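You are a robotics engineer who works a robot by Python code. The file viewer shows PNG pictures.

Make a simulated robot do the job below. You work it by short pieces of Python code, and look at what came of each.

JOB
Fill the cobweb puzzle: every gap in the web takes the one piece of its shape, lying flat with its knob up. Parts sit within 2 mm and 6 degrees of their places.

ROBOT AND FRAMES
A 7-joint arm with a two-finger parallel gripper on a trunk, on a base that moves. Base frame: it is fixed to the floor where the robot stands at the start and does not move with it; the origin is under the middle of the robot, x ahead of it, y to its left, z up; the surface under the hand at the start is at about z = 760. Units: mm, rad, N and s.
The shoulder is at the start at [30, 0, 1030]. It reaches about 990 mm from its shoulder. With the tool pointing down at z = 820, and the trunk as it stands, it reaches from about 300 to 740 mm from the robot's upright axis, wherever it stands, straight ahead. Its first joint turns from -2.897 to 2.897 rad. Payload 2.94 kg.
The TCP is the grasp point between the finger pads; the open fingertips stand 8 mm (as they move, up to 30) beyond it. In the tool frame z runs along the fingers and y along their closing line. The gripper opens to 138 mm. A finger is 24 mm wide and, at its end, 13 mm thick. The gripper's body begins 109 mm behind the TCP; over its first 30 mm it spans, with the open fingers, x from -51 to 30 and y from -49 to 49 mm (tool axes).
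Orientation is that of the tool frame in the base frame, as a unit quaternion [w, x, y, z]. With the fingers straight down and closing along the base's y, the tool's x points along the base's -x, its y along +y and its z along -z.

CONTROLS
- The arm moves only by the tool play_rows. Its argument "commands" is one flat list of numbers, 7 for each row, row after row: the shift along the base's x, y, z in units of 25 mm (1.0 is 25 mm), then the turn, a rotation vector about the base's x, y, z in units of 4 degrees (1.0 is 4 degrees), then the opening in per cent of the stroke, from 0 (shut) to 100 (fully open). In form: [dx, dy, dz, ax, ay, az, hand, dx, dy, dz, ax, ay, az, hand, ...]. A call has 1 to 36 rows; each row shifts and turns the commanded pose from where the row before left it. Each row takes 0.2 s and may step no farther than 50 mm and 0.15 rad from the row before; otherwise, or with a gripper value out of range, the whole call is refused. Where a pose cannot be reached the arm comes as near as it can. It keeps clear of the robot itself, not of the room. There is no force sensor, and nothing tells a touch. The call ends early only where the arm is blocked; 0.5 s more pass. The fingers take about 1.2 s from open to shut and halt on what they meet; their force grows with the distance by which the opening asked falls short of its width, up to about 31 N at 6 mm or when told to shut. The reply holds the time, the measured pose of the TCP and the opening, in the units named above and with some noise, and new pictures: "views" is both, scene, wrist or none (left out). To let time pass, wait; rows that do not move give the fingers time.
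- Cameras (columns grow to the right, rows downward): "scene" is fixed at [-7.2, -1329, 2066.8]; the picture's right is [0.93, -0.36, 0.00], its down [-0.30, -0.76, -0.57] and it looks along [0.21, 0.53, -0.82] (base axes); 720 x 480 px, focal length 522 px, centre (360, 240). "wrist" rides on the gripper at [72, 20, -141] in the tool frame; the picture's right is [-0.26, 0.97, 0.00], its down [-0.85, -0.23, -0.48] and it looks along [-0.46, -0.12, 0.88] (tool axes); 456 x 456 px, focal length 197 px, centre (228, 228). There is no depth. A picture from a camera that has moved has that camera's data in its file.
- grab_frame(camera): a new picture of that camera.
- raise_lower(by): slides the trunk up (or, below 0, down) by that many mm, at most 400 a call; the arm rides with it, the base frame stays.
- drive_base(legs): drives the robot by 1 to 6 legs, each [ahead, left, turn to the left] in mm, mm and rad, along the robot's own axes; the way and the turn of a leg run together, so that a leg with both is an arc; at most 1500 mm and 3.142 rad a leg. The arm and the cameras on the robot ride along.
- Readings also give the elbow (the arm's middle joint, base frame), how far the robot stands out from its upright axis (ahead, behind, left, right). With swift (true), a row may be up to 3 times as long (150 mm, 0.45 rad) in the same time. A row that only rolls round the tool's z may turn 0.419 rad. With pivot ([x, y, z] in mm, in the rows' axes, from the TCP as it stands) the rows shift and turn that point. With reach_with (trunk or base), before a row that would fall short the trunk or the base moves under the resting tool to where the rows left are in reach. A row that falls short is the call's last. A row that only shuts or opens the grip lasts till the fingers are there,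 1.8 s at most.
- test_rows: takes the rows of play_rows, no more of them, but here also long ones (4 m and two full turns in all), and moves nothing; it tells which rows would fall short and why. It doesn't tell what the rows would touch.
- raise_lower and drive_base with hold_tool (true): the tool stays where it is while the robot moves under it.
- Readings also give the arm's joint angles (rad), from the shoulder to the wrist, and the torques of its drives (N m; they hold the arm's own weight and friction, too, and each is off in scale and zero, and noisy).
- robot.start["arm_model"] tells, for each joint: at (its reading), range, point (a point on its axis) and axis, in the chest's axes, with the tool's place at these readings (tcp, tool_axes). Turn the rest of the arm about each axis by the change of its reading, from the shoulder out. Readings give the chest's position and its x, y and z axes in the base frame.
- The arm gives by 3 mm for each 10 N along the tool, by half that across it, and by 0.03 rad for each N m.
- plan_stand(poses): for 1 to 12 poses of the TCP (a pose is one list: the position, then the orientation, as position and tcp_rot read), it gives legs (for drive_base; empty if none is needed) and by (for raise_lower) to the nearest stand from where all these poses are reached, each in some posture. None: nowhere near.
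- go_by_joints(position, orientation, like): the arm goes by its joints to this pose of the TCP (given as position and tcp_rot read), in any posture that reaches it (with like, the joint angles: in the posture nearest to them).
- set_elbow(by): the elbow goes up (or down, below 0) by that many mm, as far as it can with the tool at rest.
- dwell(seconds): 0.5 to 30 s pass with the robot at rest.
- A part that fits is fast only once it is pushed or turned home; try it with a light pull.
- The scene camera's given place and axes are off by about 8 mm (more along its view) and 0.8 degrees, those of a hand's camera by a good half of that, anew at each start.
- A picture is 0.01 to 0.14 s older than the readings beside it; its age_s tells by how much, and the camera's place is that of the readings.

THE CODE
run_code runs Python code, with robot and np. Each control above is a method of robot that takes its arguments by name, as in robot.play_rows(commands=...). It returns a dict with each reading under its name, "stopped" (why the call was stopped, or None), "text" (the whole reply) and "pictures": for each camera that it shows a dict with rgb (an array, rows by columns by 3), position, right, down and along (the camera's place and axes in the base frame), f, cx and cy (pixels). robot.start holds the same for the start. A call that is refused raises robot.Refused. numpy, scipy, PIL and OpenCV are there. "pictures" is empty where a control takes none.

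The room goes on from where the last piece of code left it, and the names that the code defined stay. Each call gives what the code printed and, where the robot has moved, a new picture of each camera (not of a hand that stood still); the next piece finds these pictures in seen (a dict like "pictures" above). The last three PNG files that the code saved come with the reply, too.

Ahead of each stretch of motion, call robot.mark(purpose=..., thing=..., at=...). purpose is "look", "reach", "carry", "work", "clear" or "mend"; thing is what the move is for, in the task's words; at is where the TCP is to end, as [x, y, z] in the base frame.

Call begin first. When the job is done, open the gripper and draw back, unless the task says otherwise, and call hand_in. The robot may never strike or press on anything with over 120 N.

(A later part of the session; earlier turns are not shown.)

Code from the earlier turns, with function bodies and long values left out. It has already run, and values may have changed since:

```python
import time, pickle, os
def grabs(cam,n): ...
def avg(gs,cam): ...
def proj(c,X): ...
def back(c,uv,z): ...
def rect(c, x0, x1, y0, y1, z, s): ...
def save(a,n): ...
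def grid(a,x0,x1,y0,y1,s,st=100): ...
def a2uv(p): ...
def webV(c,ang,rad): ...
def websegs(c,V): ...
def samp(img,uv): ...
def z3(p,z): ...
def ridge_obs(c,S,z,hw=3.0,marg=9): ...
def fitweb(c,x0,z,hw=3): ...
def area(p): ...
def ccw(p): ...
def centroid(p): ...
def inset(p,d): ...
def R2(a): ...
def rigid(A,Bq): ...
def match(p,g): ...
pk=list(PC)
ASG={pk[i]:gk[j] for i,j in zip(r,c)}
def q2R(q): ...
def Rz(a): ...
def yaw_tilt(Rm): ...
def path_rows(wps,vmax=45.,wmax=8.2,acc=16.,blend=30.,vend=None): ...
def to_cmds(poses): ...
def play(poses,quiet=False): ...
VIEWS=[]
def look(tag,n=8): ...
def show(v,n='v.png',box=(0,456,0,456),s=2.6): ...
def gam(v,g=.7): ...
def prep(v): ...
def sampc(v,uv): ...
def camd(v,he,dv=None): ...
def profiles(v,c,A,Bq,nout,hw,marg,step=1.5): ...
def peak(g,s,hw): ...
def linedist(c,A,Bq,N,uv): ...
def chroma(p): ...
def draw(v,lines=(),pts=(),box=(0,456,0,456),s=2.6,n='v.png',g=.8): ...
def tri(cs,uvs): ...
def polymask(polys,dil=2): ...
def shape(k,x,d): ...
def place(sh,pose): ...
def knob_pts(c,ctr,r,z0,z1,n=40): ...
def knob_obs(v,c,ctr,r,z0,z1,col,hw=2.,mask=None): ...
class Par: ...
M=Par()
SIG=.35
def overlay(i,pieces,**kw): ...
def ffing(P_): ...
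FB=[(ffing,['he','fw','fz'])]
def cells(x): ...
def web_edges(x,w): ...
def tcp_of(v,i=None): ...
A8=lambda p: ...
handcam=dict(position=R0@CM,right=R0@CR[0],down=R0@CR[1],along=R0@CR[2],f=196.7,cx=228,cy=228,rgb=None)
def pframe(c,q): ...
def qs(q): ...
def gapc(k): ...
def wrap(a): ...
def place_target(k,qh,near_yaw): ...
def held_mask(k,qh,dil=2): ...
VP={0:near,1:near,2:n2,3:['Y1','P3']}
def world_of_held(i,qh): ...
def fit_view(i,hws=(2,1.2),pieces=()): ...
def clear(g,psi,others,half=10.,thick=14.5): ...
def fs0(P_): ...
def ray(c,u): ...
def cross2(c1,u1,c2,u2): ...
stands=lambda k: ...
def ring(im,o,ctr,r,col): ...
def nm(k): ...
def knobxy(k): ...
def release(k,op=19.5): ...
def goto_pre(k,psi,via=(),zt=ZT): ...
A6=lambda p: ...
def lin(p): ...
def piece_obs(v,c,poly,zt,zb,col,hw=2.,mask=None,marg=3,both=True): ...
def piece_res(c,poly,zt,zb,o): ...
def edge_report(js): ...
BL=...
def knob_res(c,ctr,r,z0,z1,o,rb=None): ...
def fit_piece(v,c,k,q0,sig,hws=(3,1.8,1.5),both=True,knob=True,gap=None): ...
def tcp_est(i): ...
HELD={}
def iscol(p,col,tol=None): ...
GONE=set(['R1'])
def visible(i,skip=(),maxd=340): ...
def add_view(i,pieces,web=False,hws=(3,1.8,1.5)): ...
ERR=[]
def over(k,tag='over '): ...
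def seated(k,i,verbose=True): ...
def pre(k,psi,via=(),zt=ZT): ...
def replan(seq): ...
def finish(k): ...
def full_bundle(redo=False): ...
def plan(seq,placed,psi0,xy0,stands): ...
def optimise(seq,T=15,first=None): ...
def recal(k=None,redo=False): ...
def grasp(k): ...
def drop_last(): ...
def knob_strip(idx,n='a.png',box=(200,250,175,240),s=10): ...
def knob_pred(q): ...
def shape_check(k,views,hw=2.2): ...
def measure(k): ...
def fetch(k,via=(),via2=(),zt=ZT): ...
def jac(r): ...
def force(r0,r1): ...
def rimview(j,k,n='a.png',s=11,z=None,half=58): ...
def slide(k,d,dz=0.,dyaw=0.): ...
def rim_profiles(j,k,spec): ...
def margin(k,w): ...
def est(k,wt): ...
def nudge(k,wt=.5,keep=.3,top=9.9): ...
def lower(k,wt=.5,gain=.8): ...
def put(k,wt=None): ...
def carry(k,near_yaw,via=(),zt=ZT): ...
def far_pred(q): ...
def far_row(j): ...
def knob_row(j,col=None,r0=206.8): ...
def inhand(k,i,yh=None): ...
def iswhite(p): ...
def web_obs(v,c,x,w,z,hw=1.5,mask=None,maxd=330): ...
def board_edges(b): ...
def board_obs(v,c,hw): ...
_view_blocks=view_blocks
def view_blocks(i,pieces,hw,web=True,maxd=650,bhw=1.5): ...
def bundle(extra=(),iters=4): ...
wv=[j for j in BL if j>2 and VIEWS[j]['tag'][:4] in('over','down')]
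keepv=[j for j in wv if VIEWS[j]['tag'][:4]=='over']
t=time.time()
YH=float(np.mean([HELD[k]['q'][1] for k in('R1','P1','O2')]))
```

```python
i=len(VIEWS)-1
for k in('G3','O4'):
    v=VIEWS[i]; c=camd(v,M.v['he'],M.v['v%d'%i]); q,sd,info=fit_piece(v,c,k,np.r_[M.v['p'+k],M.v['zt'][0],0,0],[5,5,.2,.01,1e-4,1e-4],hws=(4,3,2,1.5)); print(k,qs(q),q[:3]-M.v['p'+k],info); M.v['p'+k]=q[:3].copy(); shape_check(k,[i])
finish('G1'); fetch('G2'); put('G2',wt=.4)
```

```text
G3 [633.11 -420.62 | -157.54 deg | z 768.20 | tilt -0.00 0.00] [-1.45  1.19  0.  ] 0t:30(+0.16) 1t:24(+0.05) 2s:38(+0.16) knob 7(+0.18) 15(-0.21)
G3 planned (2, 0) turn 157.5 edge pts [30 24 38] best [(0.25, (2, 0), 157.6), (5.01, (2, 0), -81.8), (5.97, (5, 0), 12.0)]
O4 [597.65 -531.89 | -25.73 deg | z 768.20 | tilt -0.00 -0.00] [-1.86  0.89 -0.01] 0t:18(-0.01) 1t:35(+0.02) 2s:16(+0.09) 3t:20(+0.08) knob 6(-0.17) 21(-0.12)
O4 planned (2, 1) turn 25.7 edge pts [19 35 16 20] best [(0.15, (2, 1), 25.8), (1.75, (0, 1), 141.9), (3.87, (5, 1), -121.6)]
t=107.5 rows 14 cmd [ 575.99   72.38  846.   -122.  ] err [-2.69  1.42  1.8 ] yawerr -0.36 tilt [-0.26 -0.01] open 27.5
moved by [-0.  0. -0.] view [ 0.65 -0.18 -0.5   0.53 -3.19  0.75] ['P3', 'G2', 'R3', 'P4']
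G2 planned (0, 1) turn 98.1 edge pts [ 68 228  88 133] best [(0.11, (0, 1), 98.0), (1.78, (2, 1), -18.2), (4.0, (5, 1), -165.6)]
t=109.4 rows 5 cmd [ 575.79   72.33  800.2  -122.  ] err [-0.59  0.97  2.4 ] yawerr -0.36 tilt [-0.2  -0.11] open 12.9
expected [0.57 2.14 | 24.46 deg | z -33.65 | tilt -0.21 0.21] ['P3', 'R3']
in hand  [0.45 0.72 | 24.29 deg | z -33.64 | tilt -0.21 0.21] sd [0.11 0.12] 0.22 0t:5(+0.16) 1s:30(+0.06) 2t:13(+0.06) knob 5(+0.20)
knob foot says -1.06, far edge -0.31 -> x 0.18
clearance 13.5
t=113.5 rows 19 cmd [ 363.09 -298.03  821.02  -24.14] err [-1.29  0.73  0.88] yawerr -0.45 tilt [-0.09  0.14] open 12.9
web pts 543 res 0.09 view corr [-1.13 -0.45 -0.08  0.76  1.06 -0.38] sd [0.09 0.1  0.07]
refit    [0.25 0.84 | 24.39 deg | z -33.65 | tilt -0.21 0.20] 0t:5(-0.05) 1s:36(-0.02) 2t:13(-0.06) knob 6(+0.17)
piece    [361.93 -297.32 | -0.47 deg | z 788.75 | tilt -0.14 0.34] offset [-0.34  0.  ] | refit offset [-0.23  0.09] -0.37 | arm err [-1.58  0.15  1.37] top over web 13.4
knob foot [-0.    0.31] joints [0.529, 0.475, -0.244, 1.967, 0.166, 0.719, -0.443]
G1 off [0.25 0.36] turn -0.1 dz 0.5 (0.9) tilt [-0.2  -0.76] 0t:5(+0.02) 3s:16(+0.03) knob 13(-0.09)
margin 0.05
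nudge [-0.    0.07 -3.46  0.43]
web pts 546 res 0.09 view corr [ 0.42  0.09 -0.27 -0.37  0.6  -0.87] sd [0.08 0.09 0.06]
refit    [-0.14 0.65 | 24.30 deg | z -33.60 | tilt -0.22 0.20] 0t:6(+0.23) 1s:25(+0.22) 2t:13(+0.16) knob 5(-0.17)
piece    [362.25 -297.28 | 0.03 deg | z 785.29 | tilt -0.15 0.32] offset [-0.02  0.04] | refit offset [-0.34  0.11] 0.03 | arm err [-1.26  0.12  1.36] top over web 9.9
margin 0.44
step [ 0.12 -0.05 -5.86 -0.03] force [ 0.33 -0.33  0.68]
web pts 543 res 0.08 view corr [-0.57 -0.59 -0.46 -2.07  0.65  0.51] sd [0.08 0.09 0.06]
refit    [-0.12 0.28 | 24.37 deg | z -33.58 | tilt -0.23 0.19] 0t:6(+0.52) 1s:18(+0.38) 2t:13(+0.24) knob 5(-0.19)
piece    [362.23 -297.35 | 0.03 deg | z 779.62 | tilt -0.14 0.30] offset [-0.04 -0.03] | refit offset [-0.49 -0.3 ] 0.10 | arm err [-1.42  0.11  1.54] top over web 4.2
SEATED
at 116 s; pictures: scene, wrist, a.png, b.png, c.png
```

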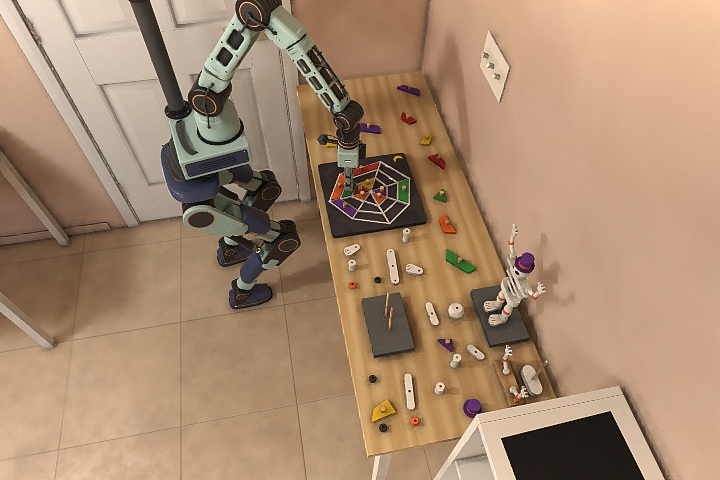

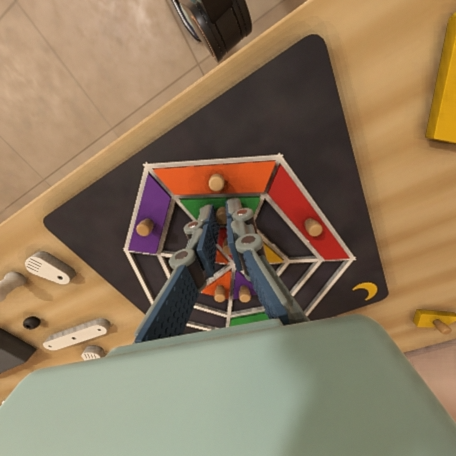

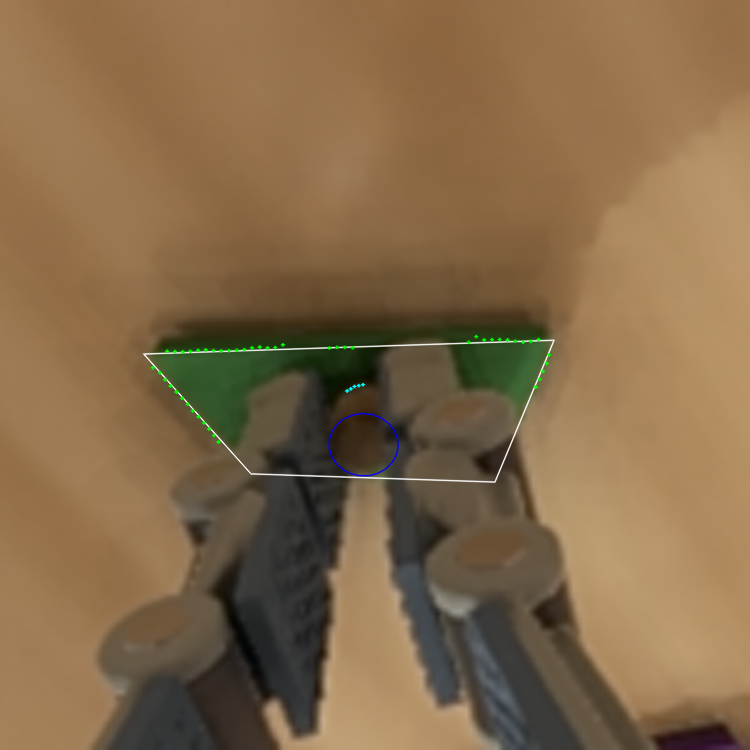

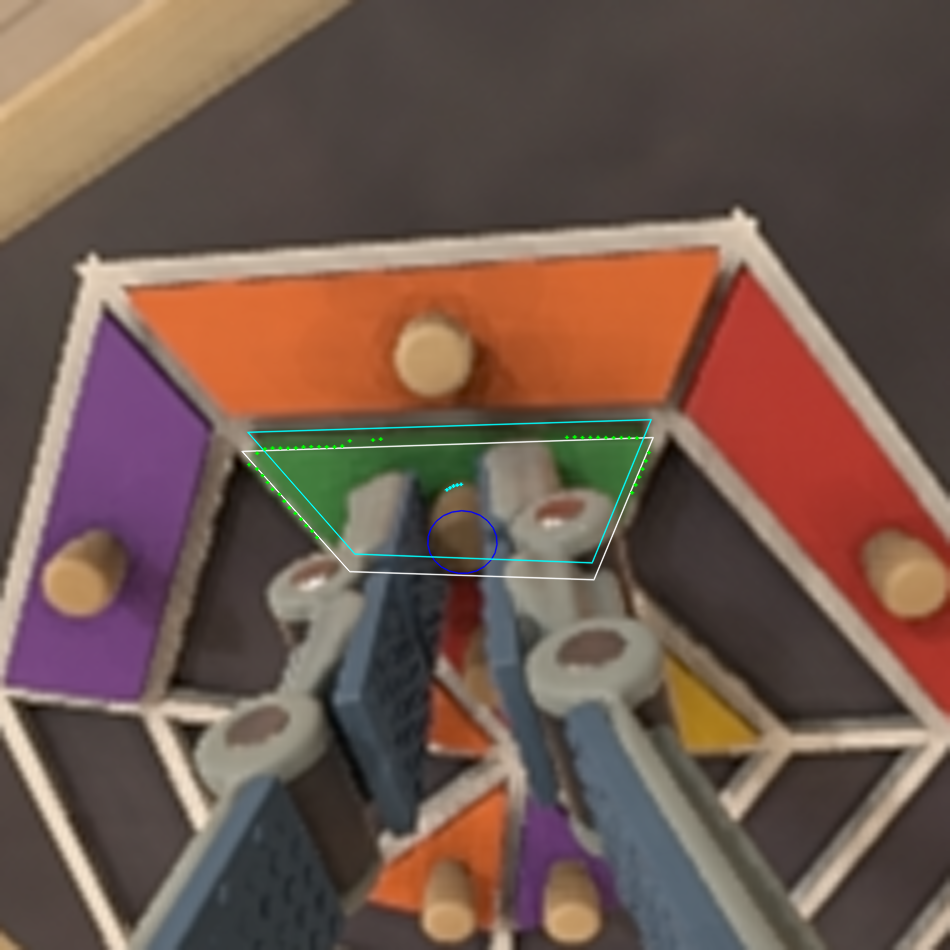

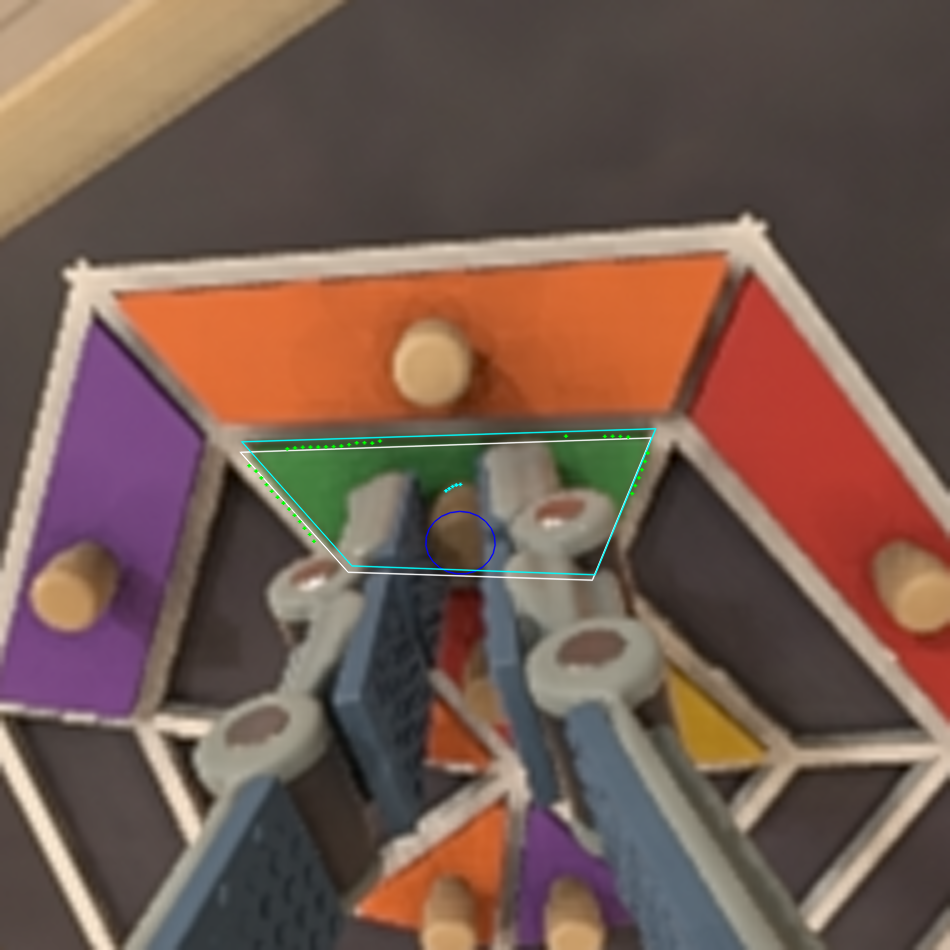

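```python
for k in('O2','P1','R1'): seated(k,len(VIEWS)-1)
finish('G2'); fetch('Y1'); put('Y1',wt=.35)
```

```text
O2 off [ 0.2  -0.05] turn -0.1 dz -0.5 (0.2) tilt [-1.  -1.3] 0t:17(+0.03) 1s:76(-0.06) 2t:17(-0.01) 3t:1(-0.31) knob 13(+0.37) 22(-0.03)
P1 off [-0.07 -0.87] turn 0.0 dz -0.8 (0.6) tilt [-1.07  0.72] 0s:3(+0.06) 1t:44(-0.03) 2t:13(-0.01) 3s:35(-0.20) knob 18(+0.21) 21(+0.05)
R1 off [-0.98  0.17] turn 0.1 dz 1.6 (0.4) tilt [0.2  0.27] 0t:12(-0.11) 1t:74(-0.03) 3t:54(+0.04) knob 12(-0.16) 21(-0.05)
t=118.4 rows 9 cmd [401.84 -80.4  846.   -26.  ] err [-1.04  2.9   0.8 ] yawerr -0.13 tilt [-0.09  0.14] open 28.5
moved by [ 0. -0.  0.] view [-0.41 -0.13 -0.11 -0.58  2.54 -1.94] ['Y1', 'P3']
Y1 planned (2, 2) turn -38.2 edge pts [187 506 205 493] best [(0.11, (2, 2), -38.2), (4.71, (5, 2), 174.8), (8.9, (4, 2), -129.5)]
t=120.1 rows 5 cmd [401.76 -81.54 800.2  -26.  ] err [-0.06  0.84  0.8 ] yawerr -0.13 tilt [0.03 0.11] open 13.1
expected [0.98 0.32 | 64.41 deg | z -32.92 | tilt 0.14 -0.11] ['P3']
in hand  [1.49 0.57 | 64.69 deg | z -32.90 | tilt 0.15 -0.18] sd [0.09 0.13] 0.23 0t:3(+0.28) 1s:22(-0.15) 2t:18(+0.02) 3t:16(-0.05) knob 2(-0.07)
knob foot says -0.15, far edge +0.18 -> x 1.45
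clearance 55.1
t=122.8 rows 12 cmd [ 519.6  -280.23  820.28  -64.54] err [-0.9   2.53  0.12] yawerr -0.56 tilt [ 0.1  -0.06] open 13.1
web pts 641 res 0.12 view corr [ 0.3  -0.64 -0.59  1.63  1.84  0.29] sd [0.15 0.1  0.13]
refit    [1.65 0.50 | 64.67 deg | z -32.90 | tilt 0.15 -0.22] 0t:3(-0.03) 1s:25(-0.00) 2t:18(+0.02) 3t:16(-0.01) knob 1(-0.18) 1(-0.15)
piece    [519.40 -279.27 | -0.46 deg | z 788.12 | tilt -0.09 -0.32] offset [-0.03  1.9 ] | refit offset [-0.01  1.69] -0.47 | arm err [-1.37  2.03  0.74] top over web 12.7
knob foot [0.69 0.2 ] joints [0.307, 0.744, -0.312, 1.503, 0.264, 0.937, 0.435]
G2 off [-0.81 -0.52] turn 0.6 dz -0.1 (0.6) tilt [-1.95  0.17] 0s:20(-0.11) 1t:31(+0.01) 2t:17(+0.07) 3s:23(-0.05) knob 20(+0.16) 15(-0.05)
margin -0.75
nudge [-0.21 -1.16 -2.84  0.46]
web pts 693 res 0.12 view corr [ 1.13 -0.28 -0.16  0.49  0.13 -0.13] sd [0.14 0.08 0.12]
refit    [1.67 0.49 | 64.69 deg | z -32.91 | tilt 0.15 -0.24] 0t:3(-0.05) 1s:25(-0.15) 2t:18(+0.03) 3t:16(-0.03) knob 2(-0.11) 1(-0.36)
piece    [518.70 -280.97 | 0.04 deg | z 785.78 | tilt -0.05 -0.25] offset [-0.73  0.21] | refit offset [-0.7  -0.03] 0.04 | arm err [-1.84  1.46  1.24] top over web 10.4
margin -0.06
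nudge [ 0.72 -0.12 -0.79 -0.04]
web pts 714 res 0.12 view corr [-1.14  0.74  0.43  0.79 -0.82  0.76] sd [0.14 0.08 0.12]
refit    [1.62 0.50 | 64.70 deg | z -32.90 | tilt 0.15 -0.25] 0t:3(+0.01) 1s:25(-0.05) 2t:18(+0.02) 3t:16(-0.06) knob 1(-0.30) 1(-0.15)
piece    [519.69 -281.32 | 0.05 deg | z 785.50 | tilt -0.07 -0.27] offset [ 0.26 -0.14] | refit offset [ 0.27 -0.32] 0.07 | arm err [-1.59  1.25  1.76] top over web 10.1
margin 0.40
step [-0.21  0.17 -5.66 -0.04] force [-0.15  0.02  0.85]
web pts 802 res 0.12 view corr [-0.05  0.05  1.05  1.08  0.28 -0.14] sd [0.12 0.07 0.11]
refit    [1.79 0.36 | 64.56 deg | z -32.89 | tilt 0.15 -0.22] 0t:3(+0.01) 1s:25(-0.03) 2t:18(-0.01) 3t:16(-0.01) knob 3(-0.24) 1(-0.16)
piece    [518.71 -280.99 | 0.05 deg | z 779.26 | tilt -0.10 -0.28] offset [-0.72  0.19] | refit offset [-0.77 -0.2 ] -0.08 | arm err [-2.36  1.43  1.17] top over web 3.9
SEATED
at 126 s; pictures: scene, wrist, a.png, b.png, c.png
```

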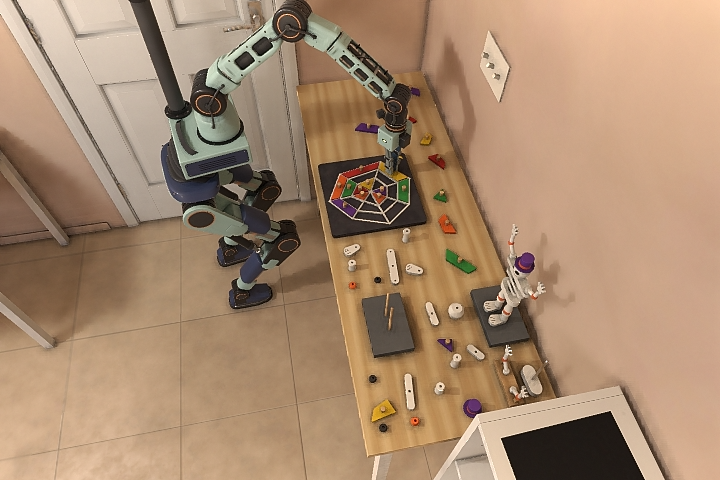

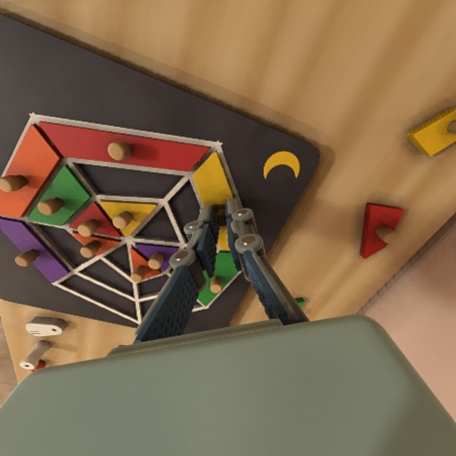

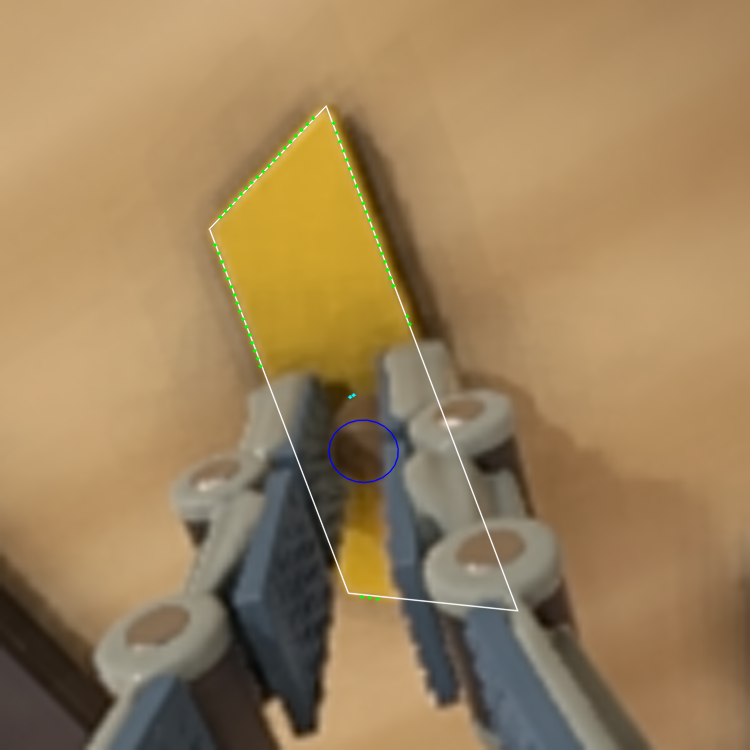

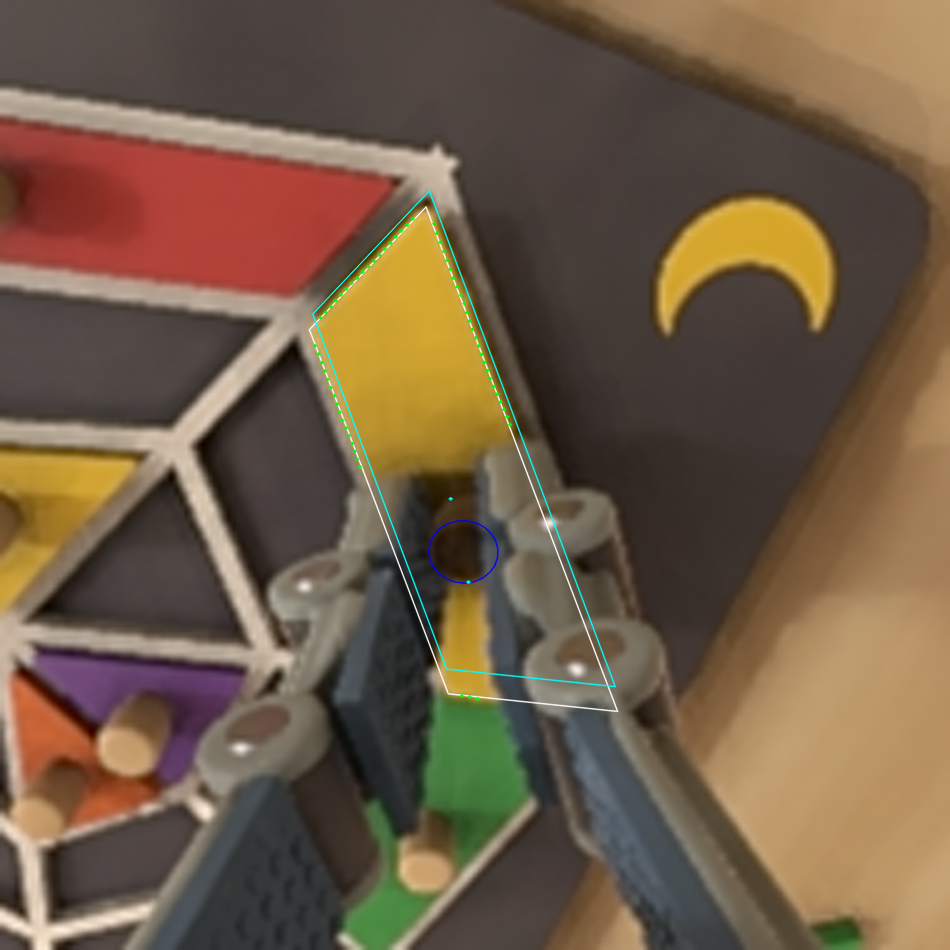

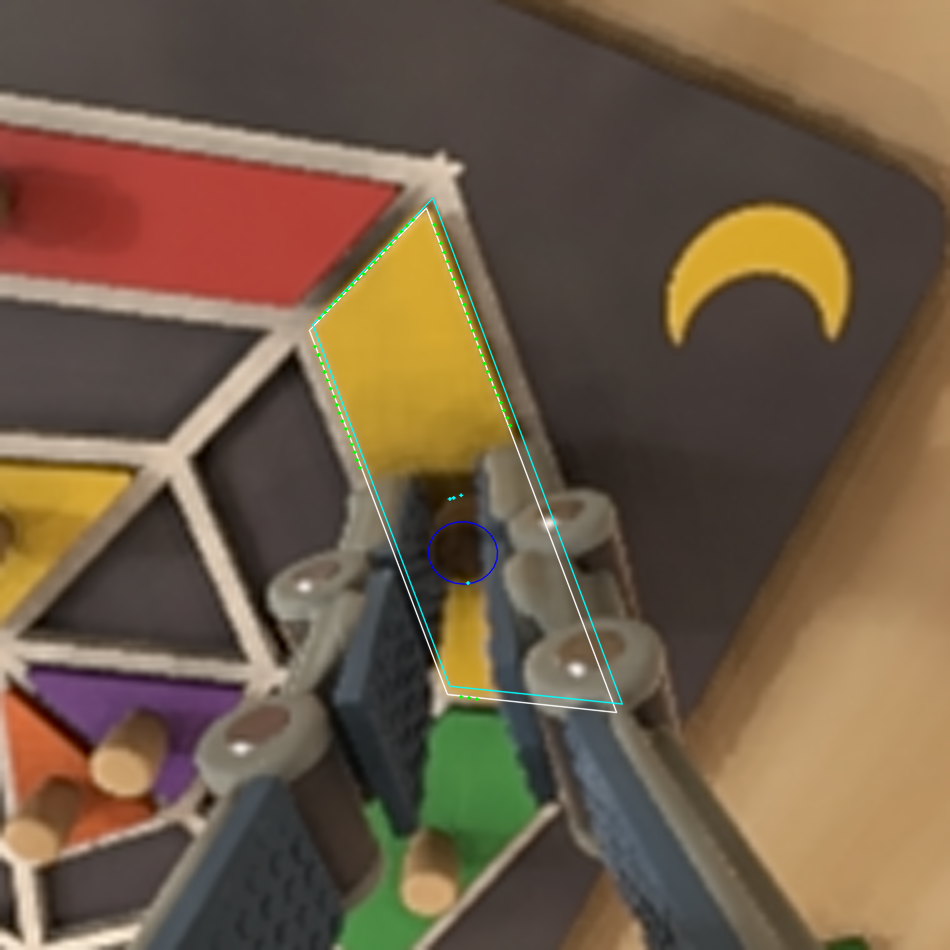

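```python
def spot(k,i):
    v=VIEWS[i]; c=camd(v,M.v['he'],M.v['v%d'%i]); q,sd,info=fit_piece(v,c,k,np.r_[M.v['p'+k],M.v['zt'][0],0,0],[5,5,.2,.01,1e-4,1e-4],hws=(4,3,2,1.5)); print(k,qs(q),q[:3]-M.v['p'+k],info); M.v['p'+k]=q[:3].copy(); shape_check(k,[i])
i=len(VIEWS)-1
for k in('R4','Y3'): spot(k,i)
for k in('R1','G2','R2','O1','Y2'): seated(k,i)
finish('Y1'); fetch('P3'); put('P3',wt=.4)
```

```text
R4 [693.49 -275.98 | -40.36 deg | z 768.20 | tilt 0.00 0.00] [-1.35 -0.12 -0.02] 0s:18(-0.06) 1s:31(+0.00) 2t:13(-0.07) 3t:13(+0.01) knob 9(-0.31) 2(+0.17)
R4 planned (5, 1) turn 40.4 edge pts [18 31 14 12] best [(0.9, (5, 1), 39.6), (3.68, (3, 1), 137.7), (3.69, (2, 1), -173.2)]
Y3 [700.26 -171.27 | -162.45 deg | z 768.20 | tilt -0.00 -0.00] [-2.2   0.16 -0.03] 1s:25(+0.10) 2s:14(-0.00) 3t:11(+0.06) knob 4(-0.38)
Y3 planned (4, 1) turn 162.5 edge pts [ 0 26 14 11] best [(0.31, (4, 1), 162.3), (2.81, (3, 1), -157.8), (4.52, (6, 1), 75.1)]
R1 off [-0.75 -0.31] turn -0.1 dz -1.2 (0.3) tilt [-0.76  0.66] 0t:17(+0.03) 1s:109(-0.11) 2t:2(+0.16) 3t:73(-0.06) knob 10(+0.55) 20(+0.04)
G2 off [-0.7 -0.5] turn 0.5 dz -0.0 (0.5) tilt [-1.59  0.31] 0s:22(-0.10) 1t:32(+0.03) 2t:18(+0.01) 3s:22(-0.13) knob 20(+0.12) 15(-0.09)
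R2 off [-0.04  0.22] turn -0.4 dz 0.2 (1.0) tilt [0.35 0.09] 0t:19(+0.01) 1t:1(-0.07) 2s:16(-0.01) knob 17(-0.15) 4(-0.04)
O1 off [-0.15 -0.39] turn -0.5 dz 1.0 (1.0) tilt [-0.12 -1.26] 0t:7(-0.07) 1t:12(-0.07) 2s:5(-0.60) knob 1(+2.79)
Y2 off [ 0.07 -0.28] turn 0.4 dz 0.6 (0.7) tilt [-0.52  0.96] 0s:34(-0.05) 1t:15(+0.06) 2t:25(+0.01) knob 12(+0.09) 10(-0.50)
t=128.8 rows 9 cmd [529.44 -47.66 846.   -64.  ] err [-1.44 -1.24  1.7 ] yawerr -0.58 tilt [0.22 0.13] open 27.4
moved by [ 0. -0. -0.] view [ 0.07 -0.46  0.65 -3.48 -2.13 -1.34] ['P3', 'R3']
P3 planned (4, 2) turn 60.4 edge pts [278 588 211 379] best [(0.11, (4, 2), 60.4), (4.89, (1, 1), -143.7), (8.08, (5, 2), 4.9)]
t=130.7 rows 5 cmd [529.09 -47.82 800.2  -64.  ] err [0.81 0.92 1.5 ] yawerr -0.52 tilt [0.22 0.13] open 12.8
expected [0.47 -0.54 | 4.20 deg | z -34.01 | tilt 0.14 -0.24] ['R3']
in hand  [0.90 0.55 | 4.80 deg | z -33.99 | tilt 0.12 -0.22] sd [0.13 0.14] 0.27 0s:22(-0.06) 1t:16(+0.03) 3s:14(-0.01) knob 5(-0.08) 1(-1.31)
knob foot says -0.60, far edge +4.87 -> x 0.75
clearance 36.7
t=134.0 rows 15 cmd [ 467.81 -430.28  821.38   -4.65] err [-0.61  0.98  1.12] yawerr -0.39 tilt [-0.24 -0.22] open 12.8
web pts 984 res 0.19 view corr [ 0.96 -0.2  -1.47 -1.5   0.12  0.06] sd [0.11 0.09 0.04]
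refit    [0.86 0.60 | 3.94 deg | z -34.01 | tilt 0.14 -0.20] 0s:20(-0.19) 1t:16(-0.05) 3s:14(-0.13) knob 5(+0.04) 1(-0.19)
piece    [468.06 -430.10 | -0.36 deg | z 788.42 | tilt -0.34 -0.37] offset [ 0.82 -0.68] | refit offset [ 0.93 -0.64] -1.22 | arm err [-0.62 -0.04  1.03] top over web 13.0
knob foot [0.35 0.7 ] joints [0.705, 0.85, -0.122, 1.257, 0.105, 1.035, -0.752]
Y1 off [-0.26  0.56] turn -0.0 dz -0.6 (0.5) tilt [ 0.86 -1.11] 0s:14(-0.05) 1t:69(+0.01) 2t:14(-0.00) 3s:60(+0.01) knob 9(-0.38) 1(-0.23)
margin -0.94
nudge [-0.87  0.71 -3.13  0.7 ]
web pts 981 res 0.22 view corr [ 0.31  0.69 -0.72 -0.22  0.18  0.8 ] sd [0.1  0.09 0.04]
refit    [0.07 0.60 | 4.57 deg | z -34.00 | tilt 0.13 -0.22] 0s:22(+0.08) 1t:16(-0.02) 3s:15(-0.08) knob 1(+0.53)
piece    [467.15 -428.81 | 0.45 deg | z 786.26 | tilt -0.24 -0.15] offset [-0.1   0.61] | refit offset [-0.77  0.71] 0.22 | arm err [-0.54  0.47  2.01] top over web 10.9
margin -0.34
nudge [ 0.37 -0.65 -1.27 -0.36]
web pts 1014 res 0.22 view corr [ 1.    0.49 -0.25 -1.31  0.88  0.21] sd [0.1  0.08 0.04]
refit    [0.01 0.60 | 4.75 deg | z -34.00 | tilt 0.13 -0.21] 0s:22(+0.07) 1t:16(-0.07) 3s:15(-0.05) knob 1(+0.68)
piece    [467.84 -429.26 | 0.13 deg | z 784.16 | tilt 0.00 -0.27] offset [0.6  0.16] | refit offset [-0.13  0.27] 0.08 | arm err [-0.28  0.53  1.17] top over web 8.8
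margin 0.20
step [-0.24 -0.16 -4.9  -0.09] force [-0.48  0.12  0.51]
web pts 987 res 0.21 view corr [ 1.1  -1.42  0.79 -1.88  0.79  1.11] sd [0.1  0.08 0.04]
refit    [1.01 0.67 | 3.92 deg | z -34.03 | tilt 0.16 -0.23] 0s:22(-0.14) 1t:15(-0.15) 3s:14(-0.52) knob 5(+0.24) 1(-0.31)
piece    [467.22 -429.30 | 0.17 deg | z 779.35 | tilt 0.01 -0.23] offset [-0.03  0.12] | refit offset [0.25 0.22] -0.71 | arm err [-0.63  0.66  1.26] top over web 4.0
SEATED
at 137 s; pictures: scene, wrist, a.png, b.png, c.png
```

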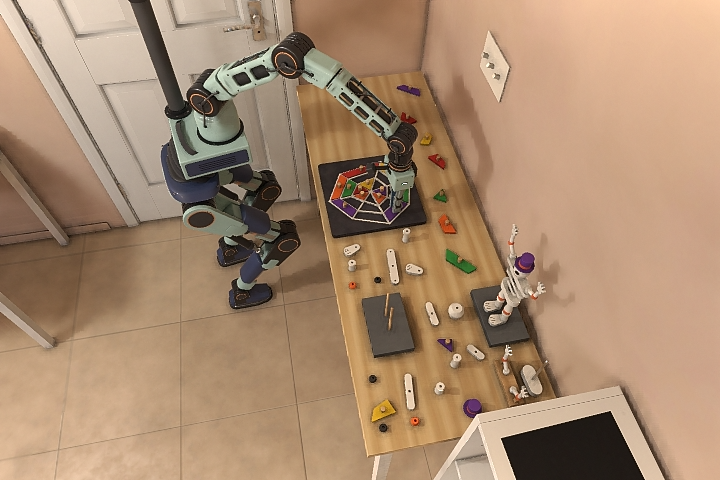

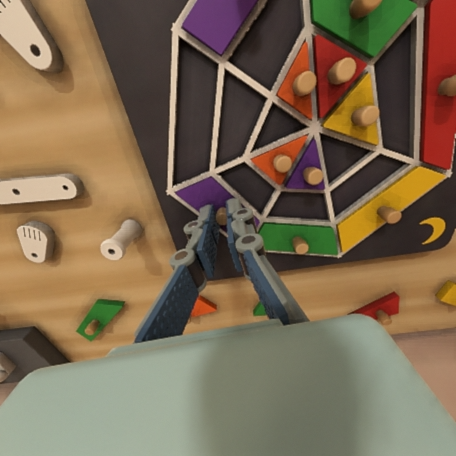

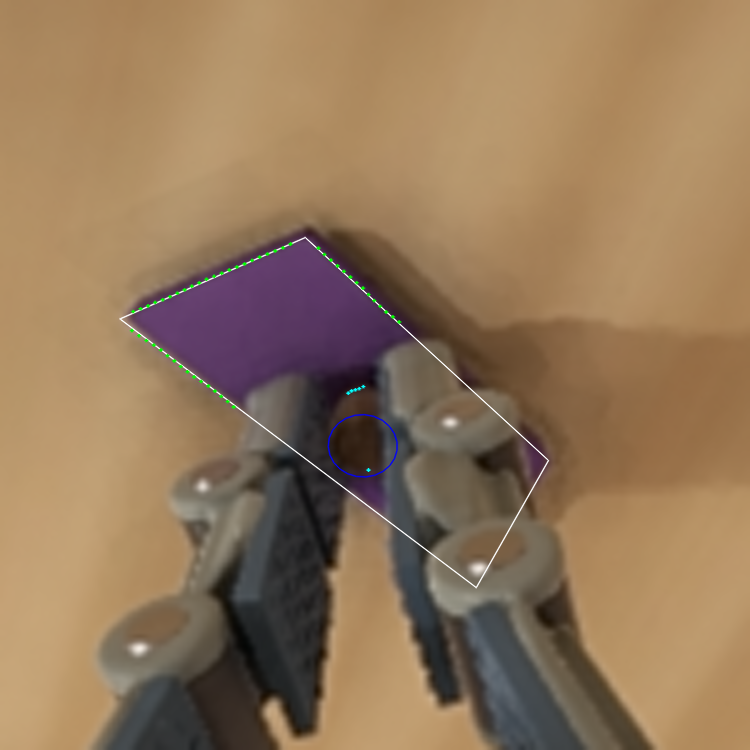

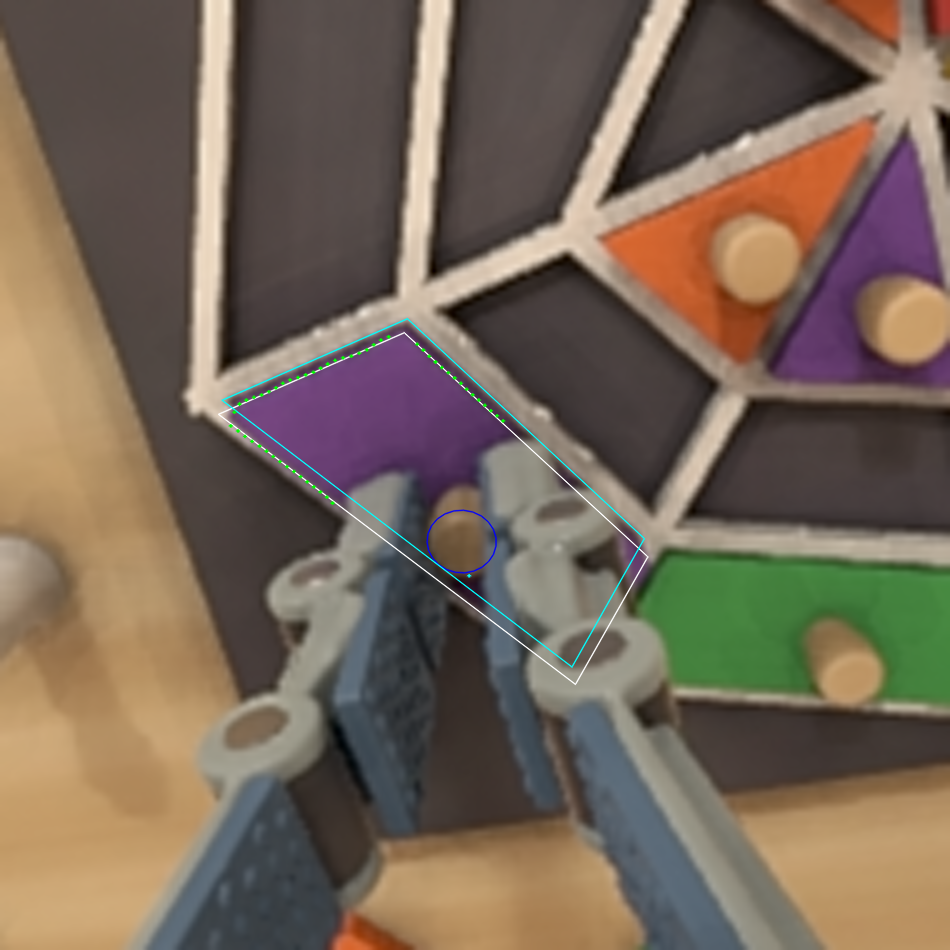

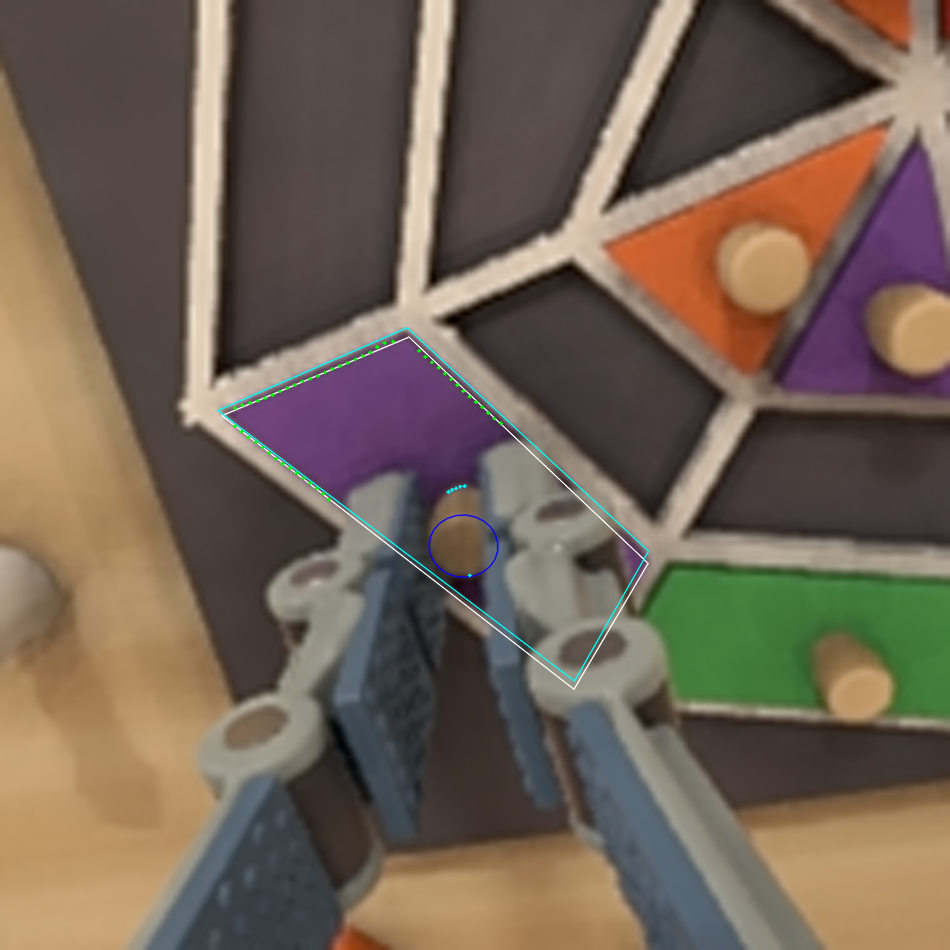

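```python
def inhand(k,i,yh=None):
    v=VIEWS[i]; GONE.add(k)
    if i not in BL: add_view(i,visible(i),hws=(2,1.5))
    p,yw=tcp_est(i); q0=np.r_[R2(-yw)@(M.v['p'+k][:2]-p[:2]),M.v['p'+k][2]-yw,M.v['zt'][0]-p[2],0,0]; q0[2]=np.radians(wrap(np.degrees(q0[2])))
    tl_=yaw_tilt(tcp_of(v,i)[1])[1]; q0[4:6]=-R2(-yw)@tl_[:2]; q0[:2]+=np.array([q0[5],-q0[4]])*q0[3]
    print('expected',qs(q0),VP[i]); q0[1]=.68
    q,sd,info=fit_piece(v,camd(handcam,M.v['he']),k,q0,[.4,.15,.0035,.1,.002,.003]); print('in hand ',qs(q),'sd',sd[:2],'%.2f'%np.degrees(sd[2]),info)
    HELD[k]=dict(q=q,i=i); draw(v,v['pl'],v['pp'],(150,300,130,280),5,'a.png')
    res=knob_row(i)-knob_pred(q)-.65; q[0]+=res*(.55 if ASG[k][1]==0 else .25); print('knob foot says %+.2f, far edge %+.2f -> x %.2f'%(res,far_row(i)-far_pred(q)-.15,q[0])); return q
def refine_web():
    first={}
    for j in BL:
        if VIEWS[j]['tag'][:4]=='over': first.setdefault(VIEWS[j]['tag'],j)
    js=list(first.values()); old=np.array([gapc(k) for k in pk]); M.prior['web']=(M.v['web'].copy(),np.r_[.05,.05,[.002]*7,[.3]*21])
    M.solve([b for j in js for b in BL[j]],['web','bd']+['v%d'%j for j in js],iters=3)
    print('gap centres moved by at most %.2f'%np.abs(np.array([gapc(k) for k in pk])-old).max(),[round(float(np.median(np.abs(BL[j][0][0](M.v))))*SIG*1.48,2) for j in js])
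refine_web()
for k in('O3','P2','G1','Y1','O1','R2'): seated(k,len(VIEWS)-1)
finish('P3'); fetch('R3'); put('R3',wt=.15)
```

```text
gap centres moved by at most 0.13 [0.11, 0.11, 0.1, 0.12, 0.12, 0.11, 0.09, 0.1, 0.14, 0.09, 0.12, 0.19]
O3 off [-0.06 -0.39] turn 0.2 dz 0.1 (0.6) tilt [-0.5  -0.95] 0t:21(-0.06) 1t:24(+0.01) 2s:36(-0.01) knob 11(+0.08) 13(+0.06)
P2 off [ 0.01 -0.06] turn 1.1 dz 1.0 (0.8) tilt [ 0.63 -0.55] 0t:19(+0.00) 1t:21(-0.02) 2s:18(+0.04) knob 14(-0.04) 11(+0.07)
G1 off [-0.6   0.53] turn 1.8 dz 2.4 (1.0) tilt [ 1.74 -2.68] 1t:35(+0.02) 2t:9(+0.12) 3s:43(+0.05) knob 16(-0.01) 7(-0.05)
Y1 off [-0.35  0.7 ] turn -0.0 dz -0.6 (0.5) tilt [ 0.97 -1.38] 0s:14(-0.07) 1t:71(+0.01) 2t:14(-0.03) 3s:62(-0.02) knob 3(-0.48) 2(-0.24)
O1 off [0.19 0.05] turn -0.4 dz 0.0 (0.6) tilt [ 0.51 -0.42] 0s:34(+0.00) 1s:23(-0.03) 2t:32(-0.03) knob 6(+0.24) 16(-0.02)
R2 off [0.17 0.57] turn 0.0 dz 0.1 (0.6) tilt [0.82 0.42] 0t:29(-0.01) 1s:18(-0.11) 2t:39(-0.01) knob 9(+0.17) 21(+0.04)
t=141.1 rows 13 cmd [680.64 -51.17 846.    -5.  ] err [-0.04  2.17  3.5 ] yawerr -0.27 tilt [0.01 0.23] open 27.1
moved by [ 0.  0. -0.] view [ 0.11 -0.1  -0.03 -0.18 -0.44 -1.05] ['R3', 'Y3', 'P4']
R3 planned (3, 1) turn -50.3 edge pts [108 265 131 169] best [(0.05, (3, 1), -50.3), (2.91, (4, 1), -90.2), (4.3, (5, 1), -148.5)]
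t=142.9 rows 5 cmd [680.67 -52.38 800.2   -5.  ] err [-0.17  1.78  2.2 ] yawerr -0.16 tilt [-0.01 -0.11] open 12.7
expected [-1.42 -0.26 | 55.82 deg | z -33.55 | tilt 0.06 0.04] ['Y3', 'P4', 'R4']
in hand  [-0.84 0.72 | 55.78 deg | z -33.54 | tilt 0.06 0.05] sd [0.12 0.11] 0.18 1t:7(+0.01) 2s:17(-0.02) 3s:9(-0.12) knob 6(-0.08) 1(+0.08)
knob foot says +0.04, far edge +0.30 -> x -0.83
clearance 10.0
t=146.4 rows 15 cmd [ 491.88 -356.57  820.92  -55.63] err [-1.28  0.77  2.88] yawerr -0.06 tilt [0.05 0.1 ] open 12.7
web pts 1095 res 0.09 view corr [-0.59 -0.71  0.14  1.61  1.26 -0.14] sd [0.07 0.07 0.04]
refit    [-0.60 0.57 | 55.90 deg | z -33.54 | tilt 0.06 0.05] 1t:7(-0.12) 2s:18(-0.09) 3s:10(-0.25) knob 2(-0.24) 1(-0.13)
piece    [490.31 -354.85 | -0.12 deg | z 790.41 | tilt 0.12 0.05] offset [-0.47  0.26] | refit offset [-0.45 -0.02] -0.00 | arm err [-1.65  0.59  3.03] top over web 15.0
knob foot [0.68 1.45] joints [0.456, 0.791, -0.318, 1.403, 0.269, 0.993, 0.14]
P3 off [-0.02 -0.46] turn -2.0 dz -0.3 (0.9) tilt [0.15 2.78] 0t:12(-0.02) 1t:11(-0.07) 2s:2(-0.14) 3s:17(-0.02)
margin 0.06
nudge [ 0.15  0.02 -5.13  0.1 ]
web pts 1070 res 0.09 view corr [-0.28  0.1  -0.86  0.32 -1.29 -0.28] sd [0.07 0.07 0.04]
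refit    [-0.60 0.85 | 54.88 deg | z -33.53 | tilt 0.07 0.05] 1t:6(+0.13) 2s:17(+0.01) 3s:9(-0.03) knob 3(-0.13) 1(-0.05)
piece    [491.16 -355.11 | -0.11 deg | z 785.07 | tilt 0.14 0.08] offset [0.38 0.01] | refit offset [ 0.63 -0.12] -1.01 | arm err [-0.94  0.31  2.82] top over web 9.7
margin 0.08
step [-0.34  0.01 -4.17  0.2 ] force [-1.46  1.    0.89]
web pts 1097 res 0.09 view corr [-0.09  0.11 -0.16  0.26 -0.83 -0.42] sd [0.06 0.07 0.03]
refit    [-0.43 0.54 | 55.95 deg | z -33.54 | tilt 0.06 0.04] 1t:7(-0.05) 2s:18(-0.10) 3s:10(-0.16) knob 3(-0.10) 1(-0.24)
piece    [491.21 -355.06 | -0.04 deg | z 780.10 | tilt 0.23 0.21] offset [0.44 0.05] | refit offset [ 0.51 -0.38] 0.13 | arm err [-0.47  0.29  2.02] top over web 4.7
SEATED
at 148 s; pictures: scene, wrist, a.png, b.png, c.png
```

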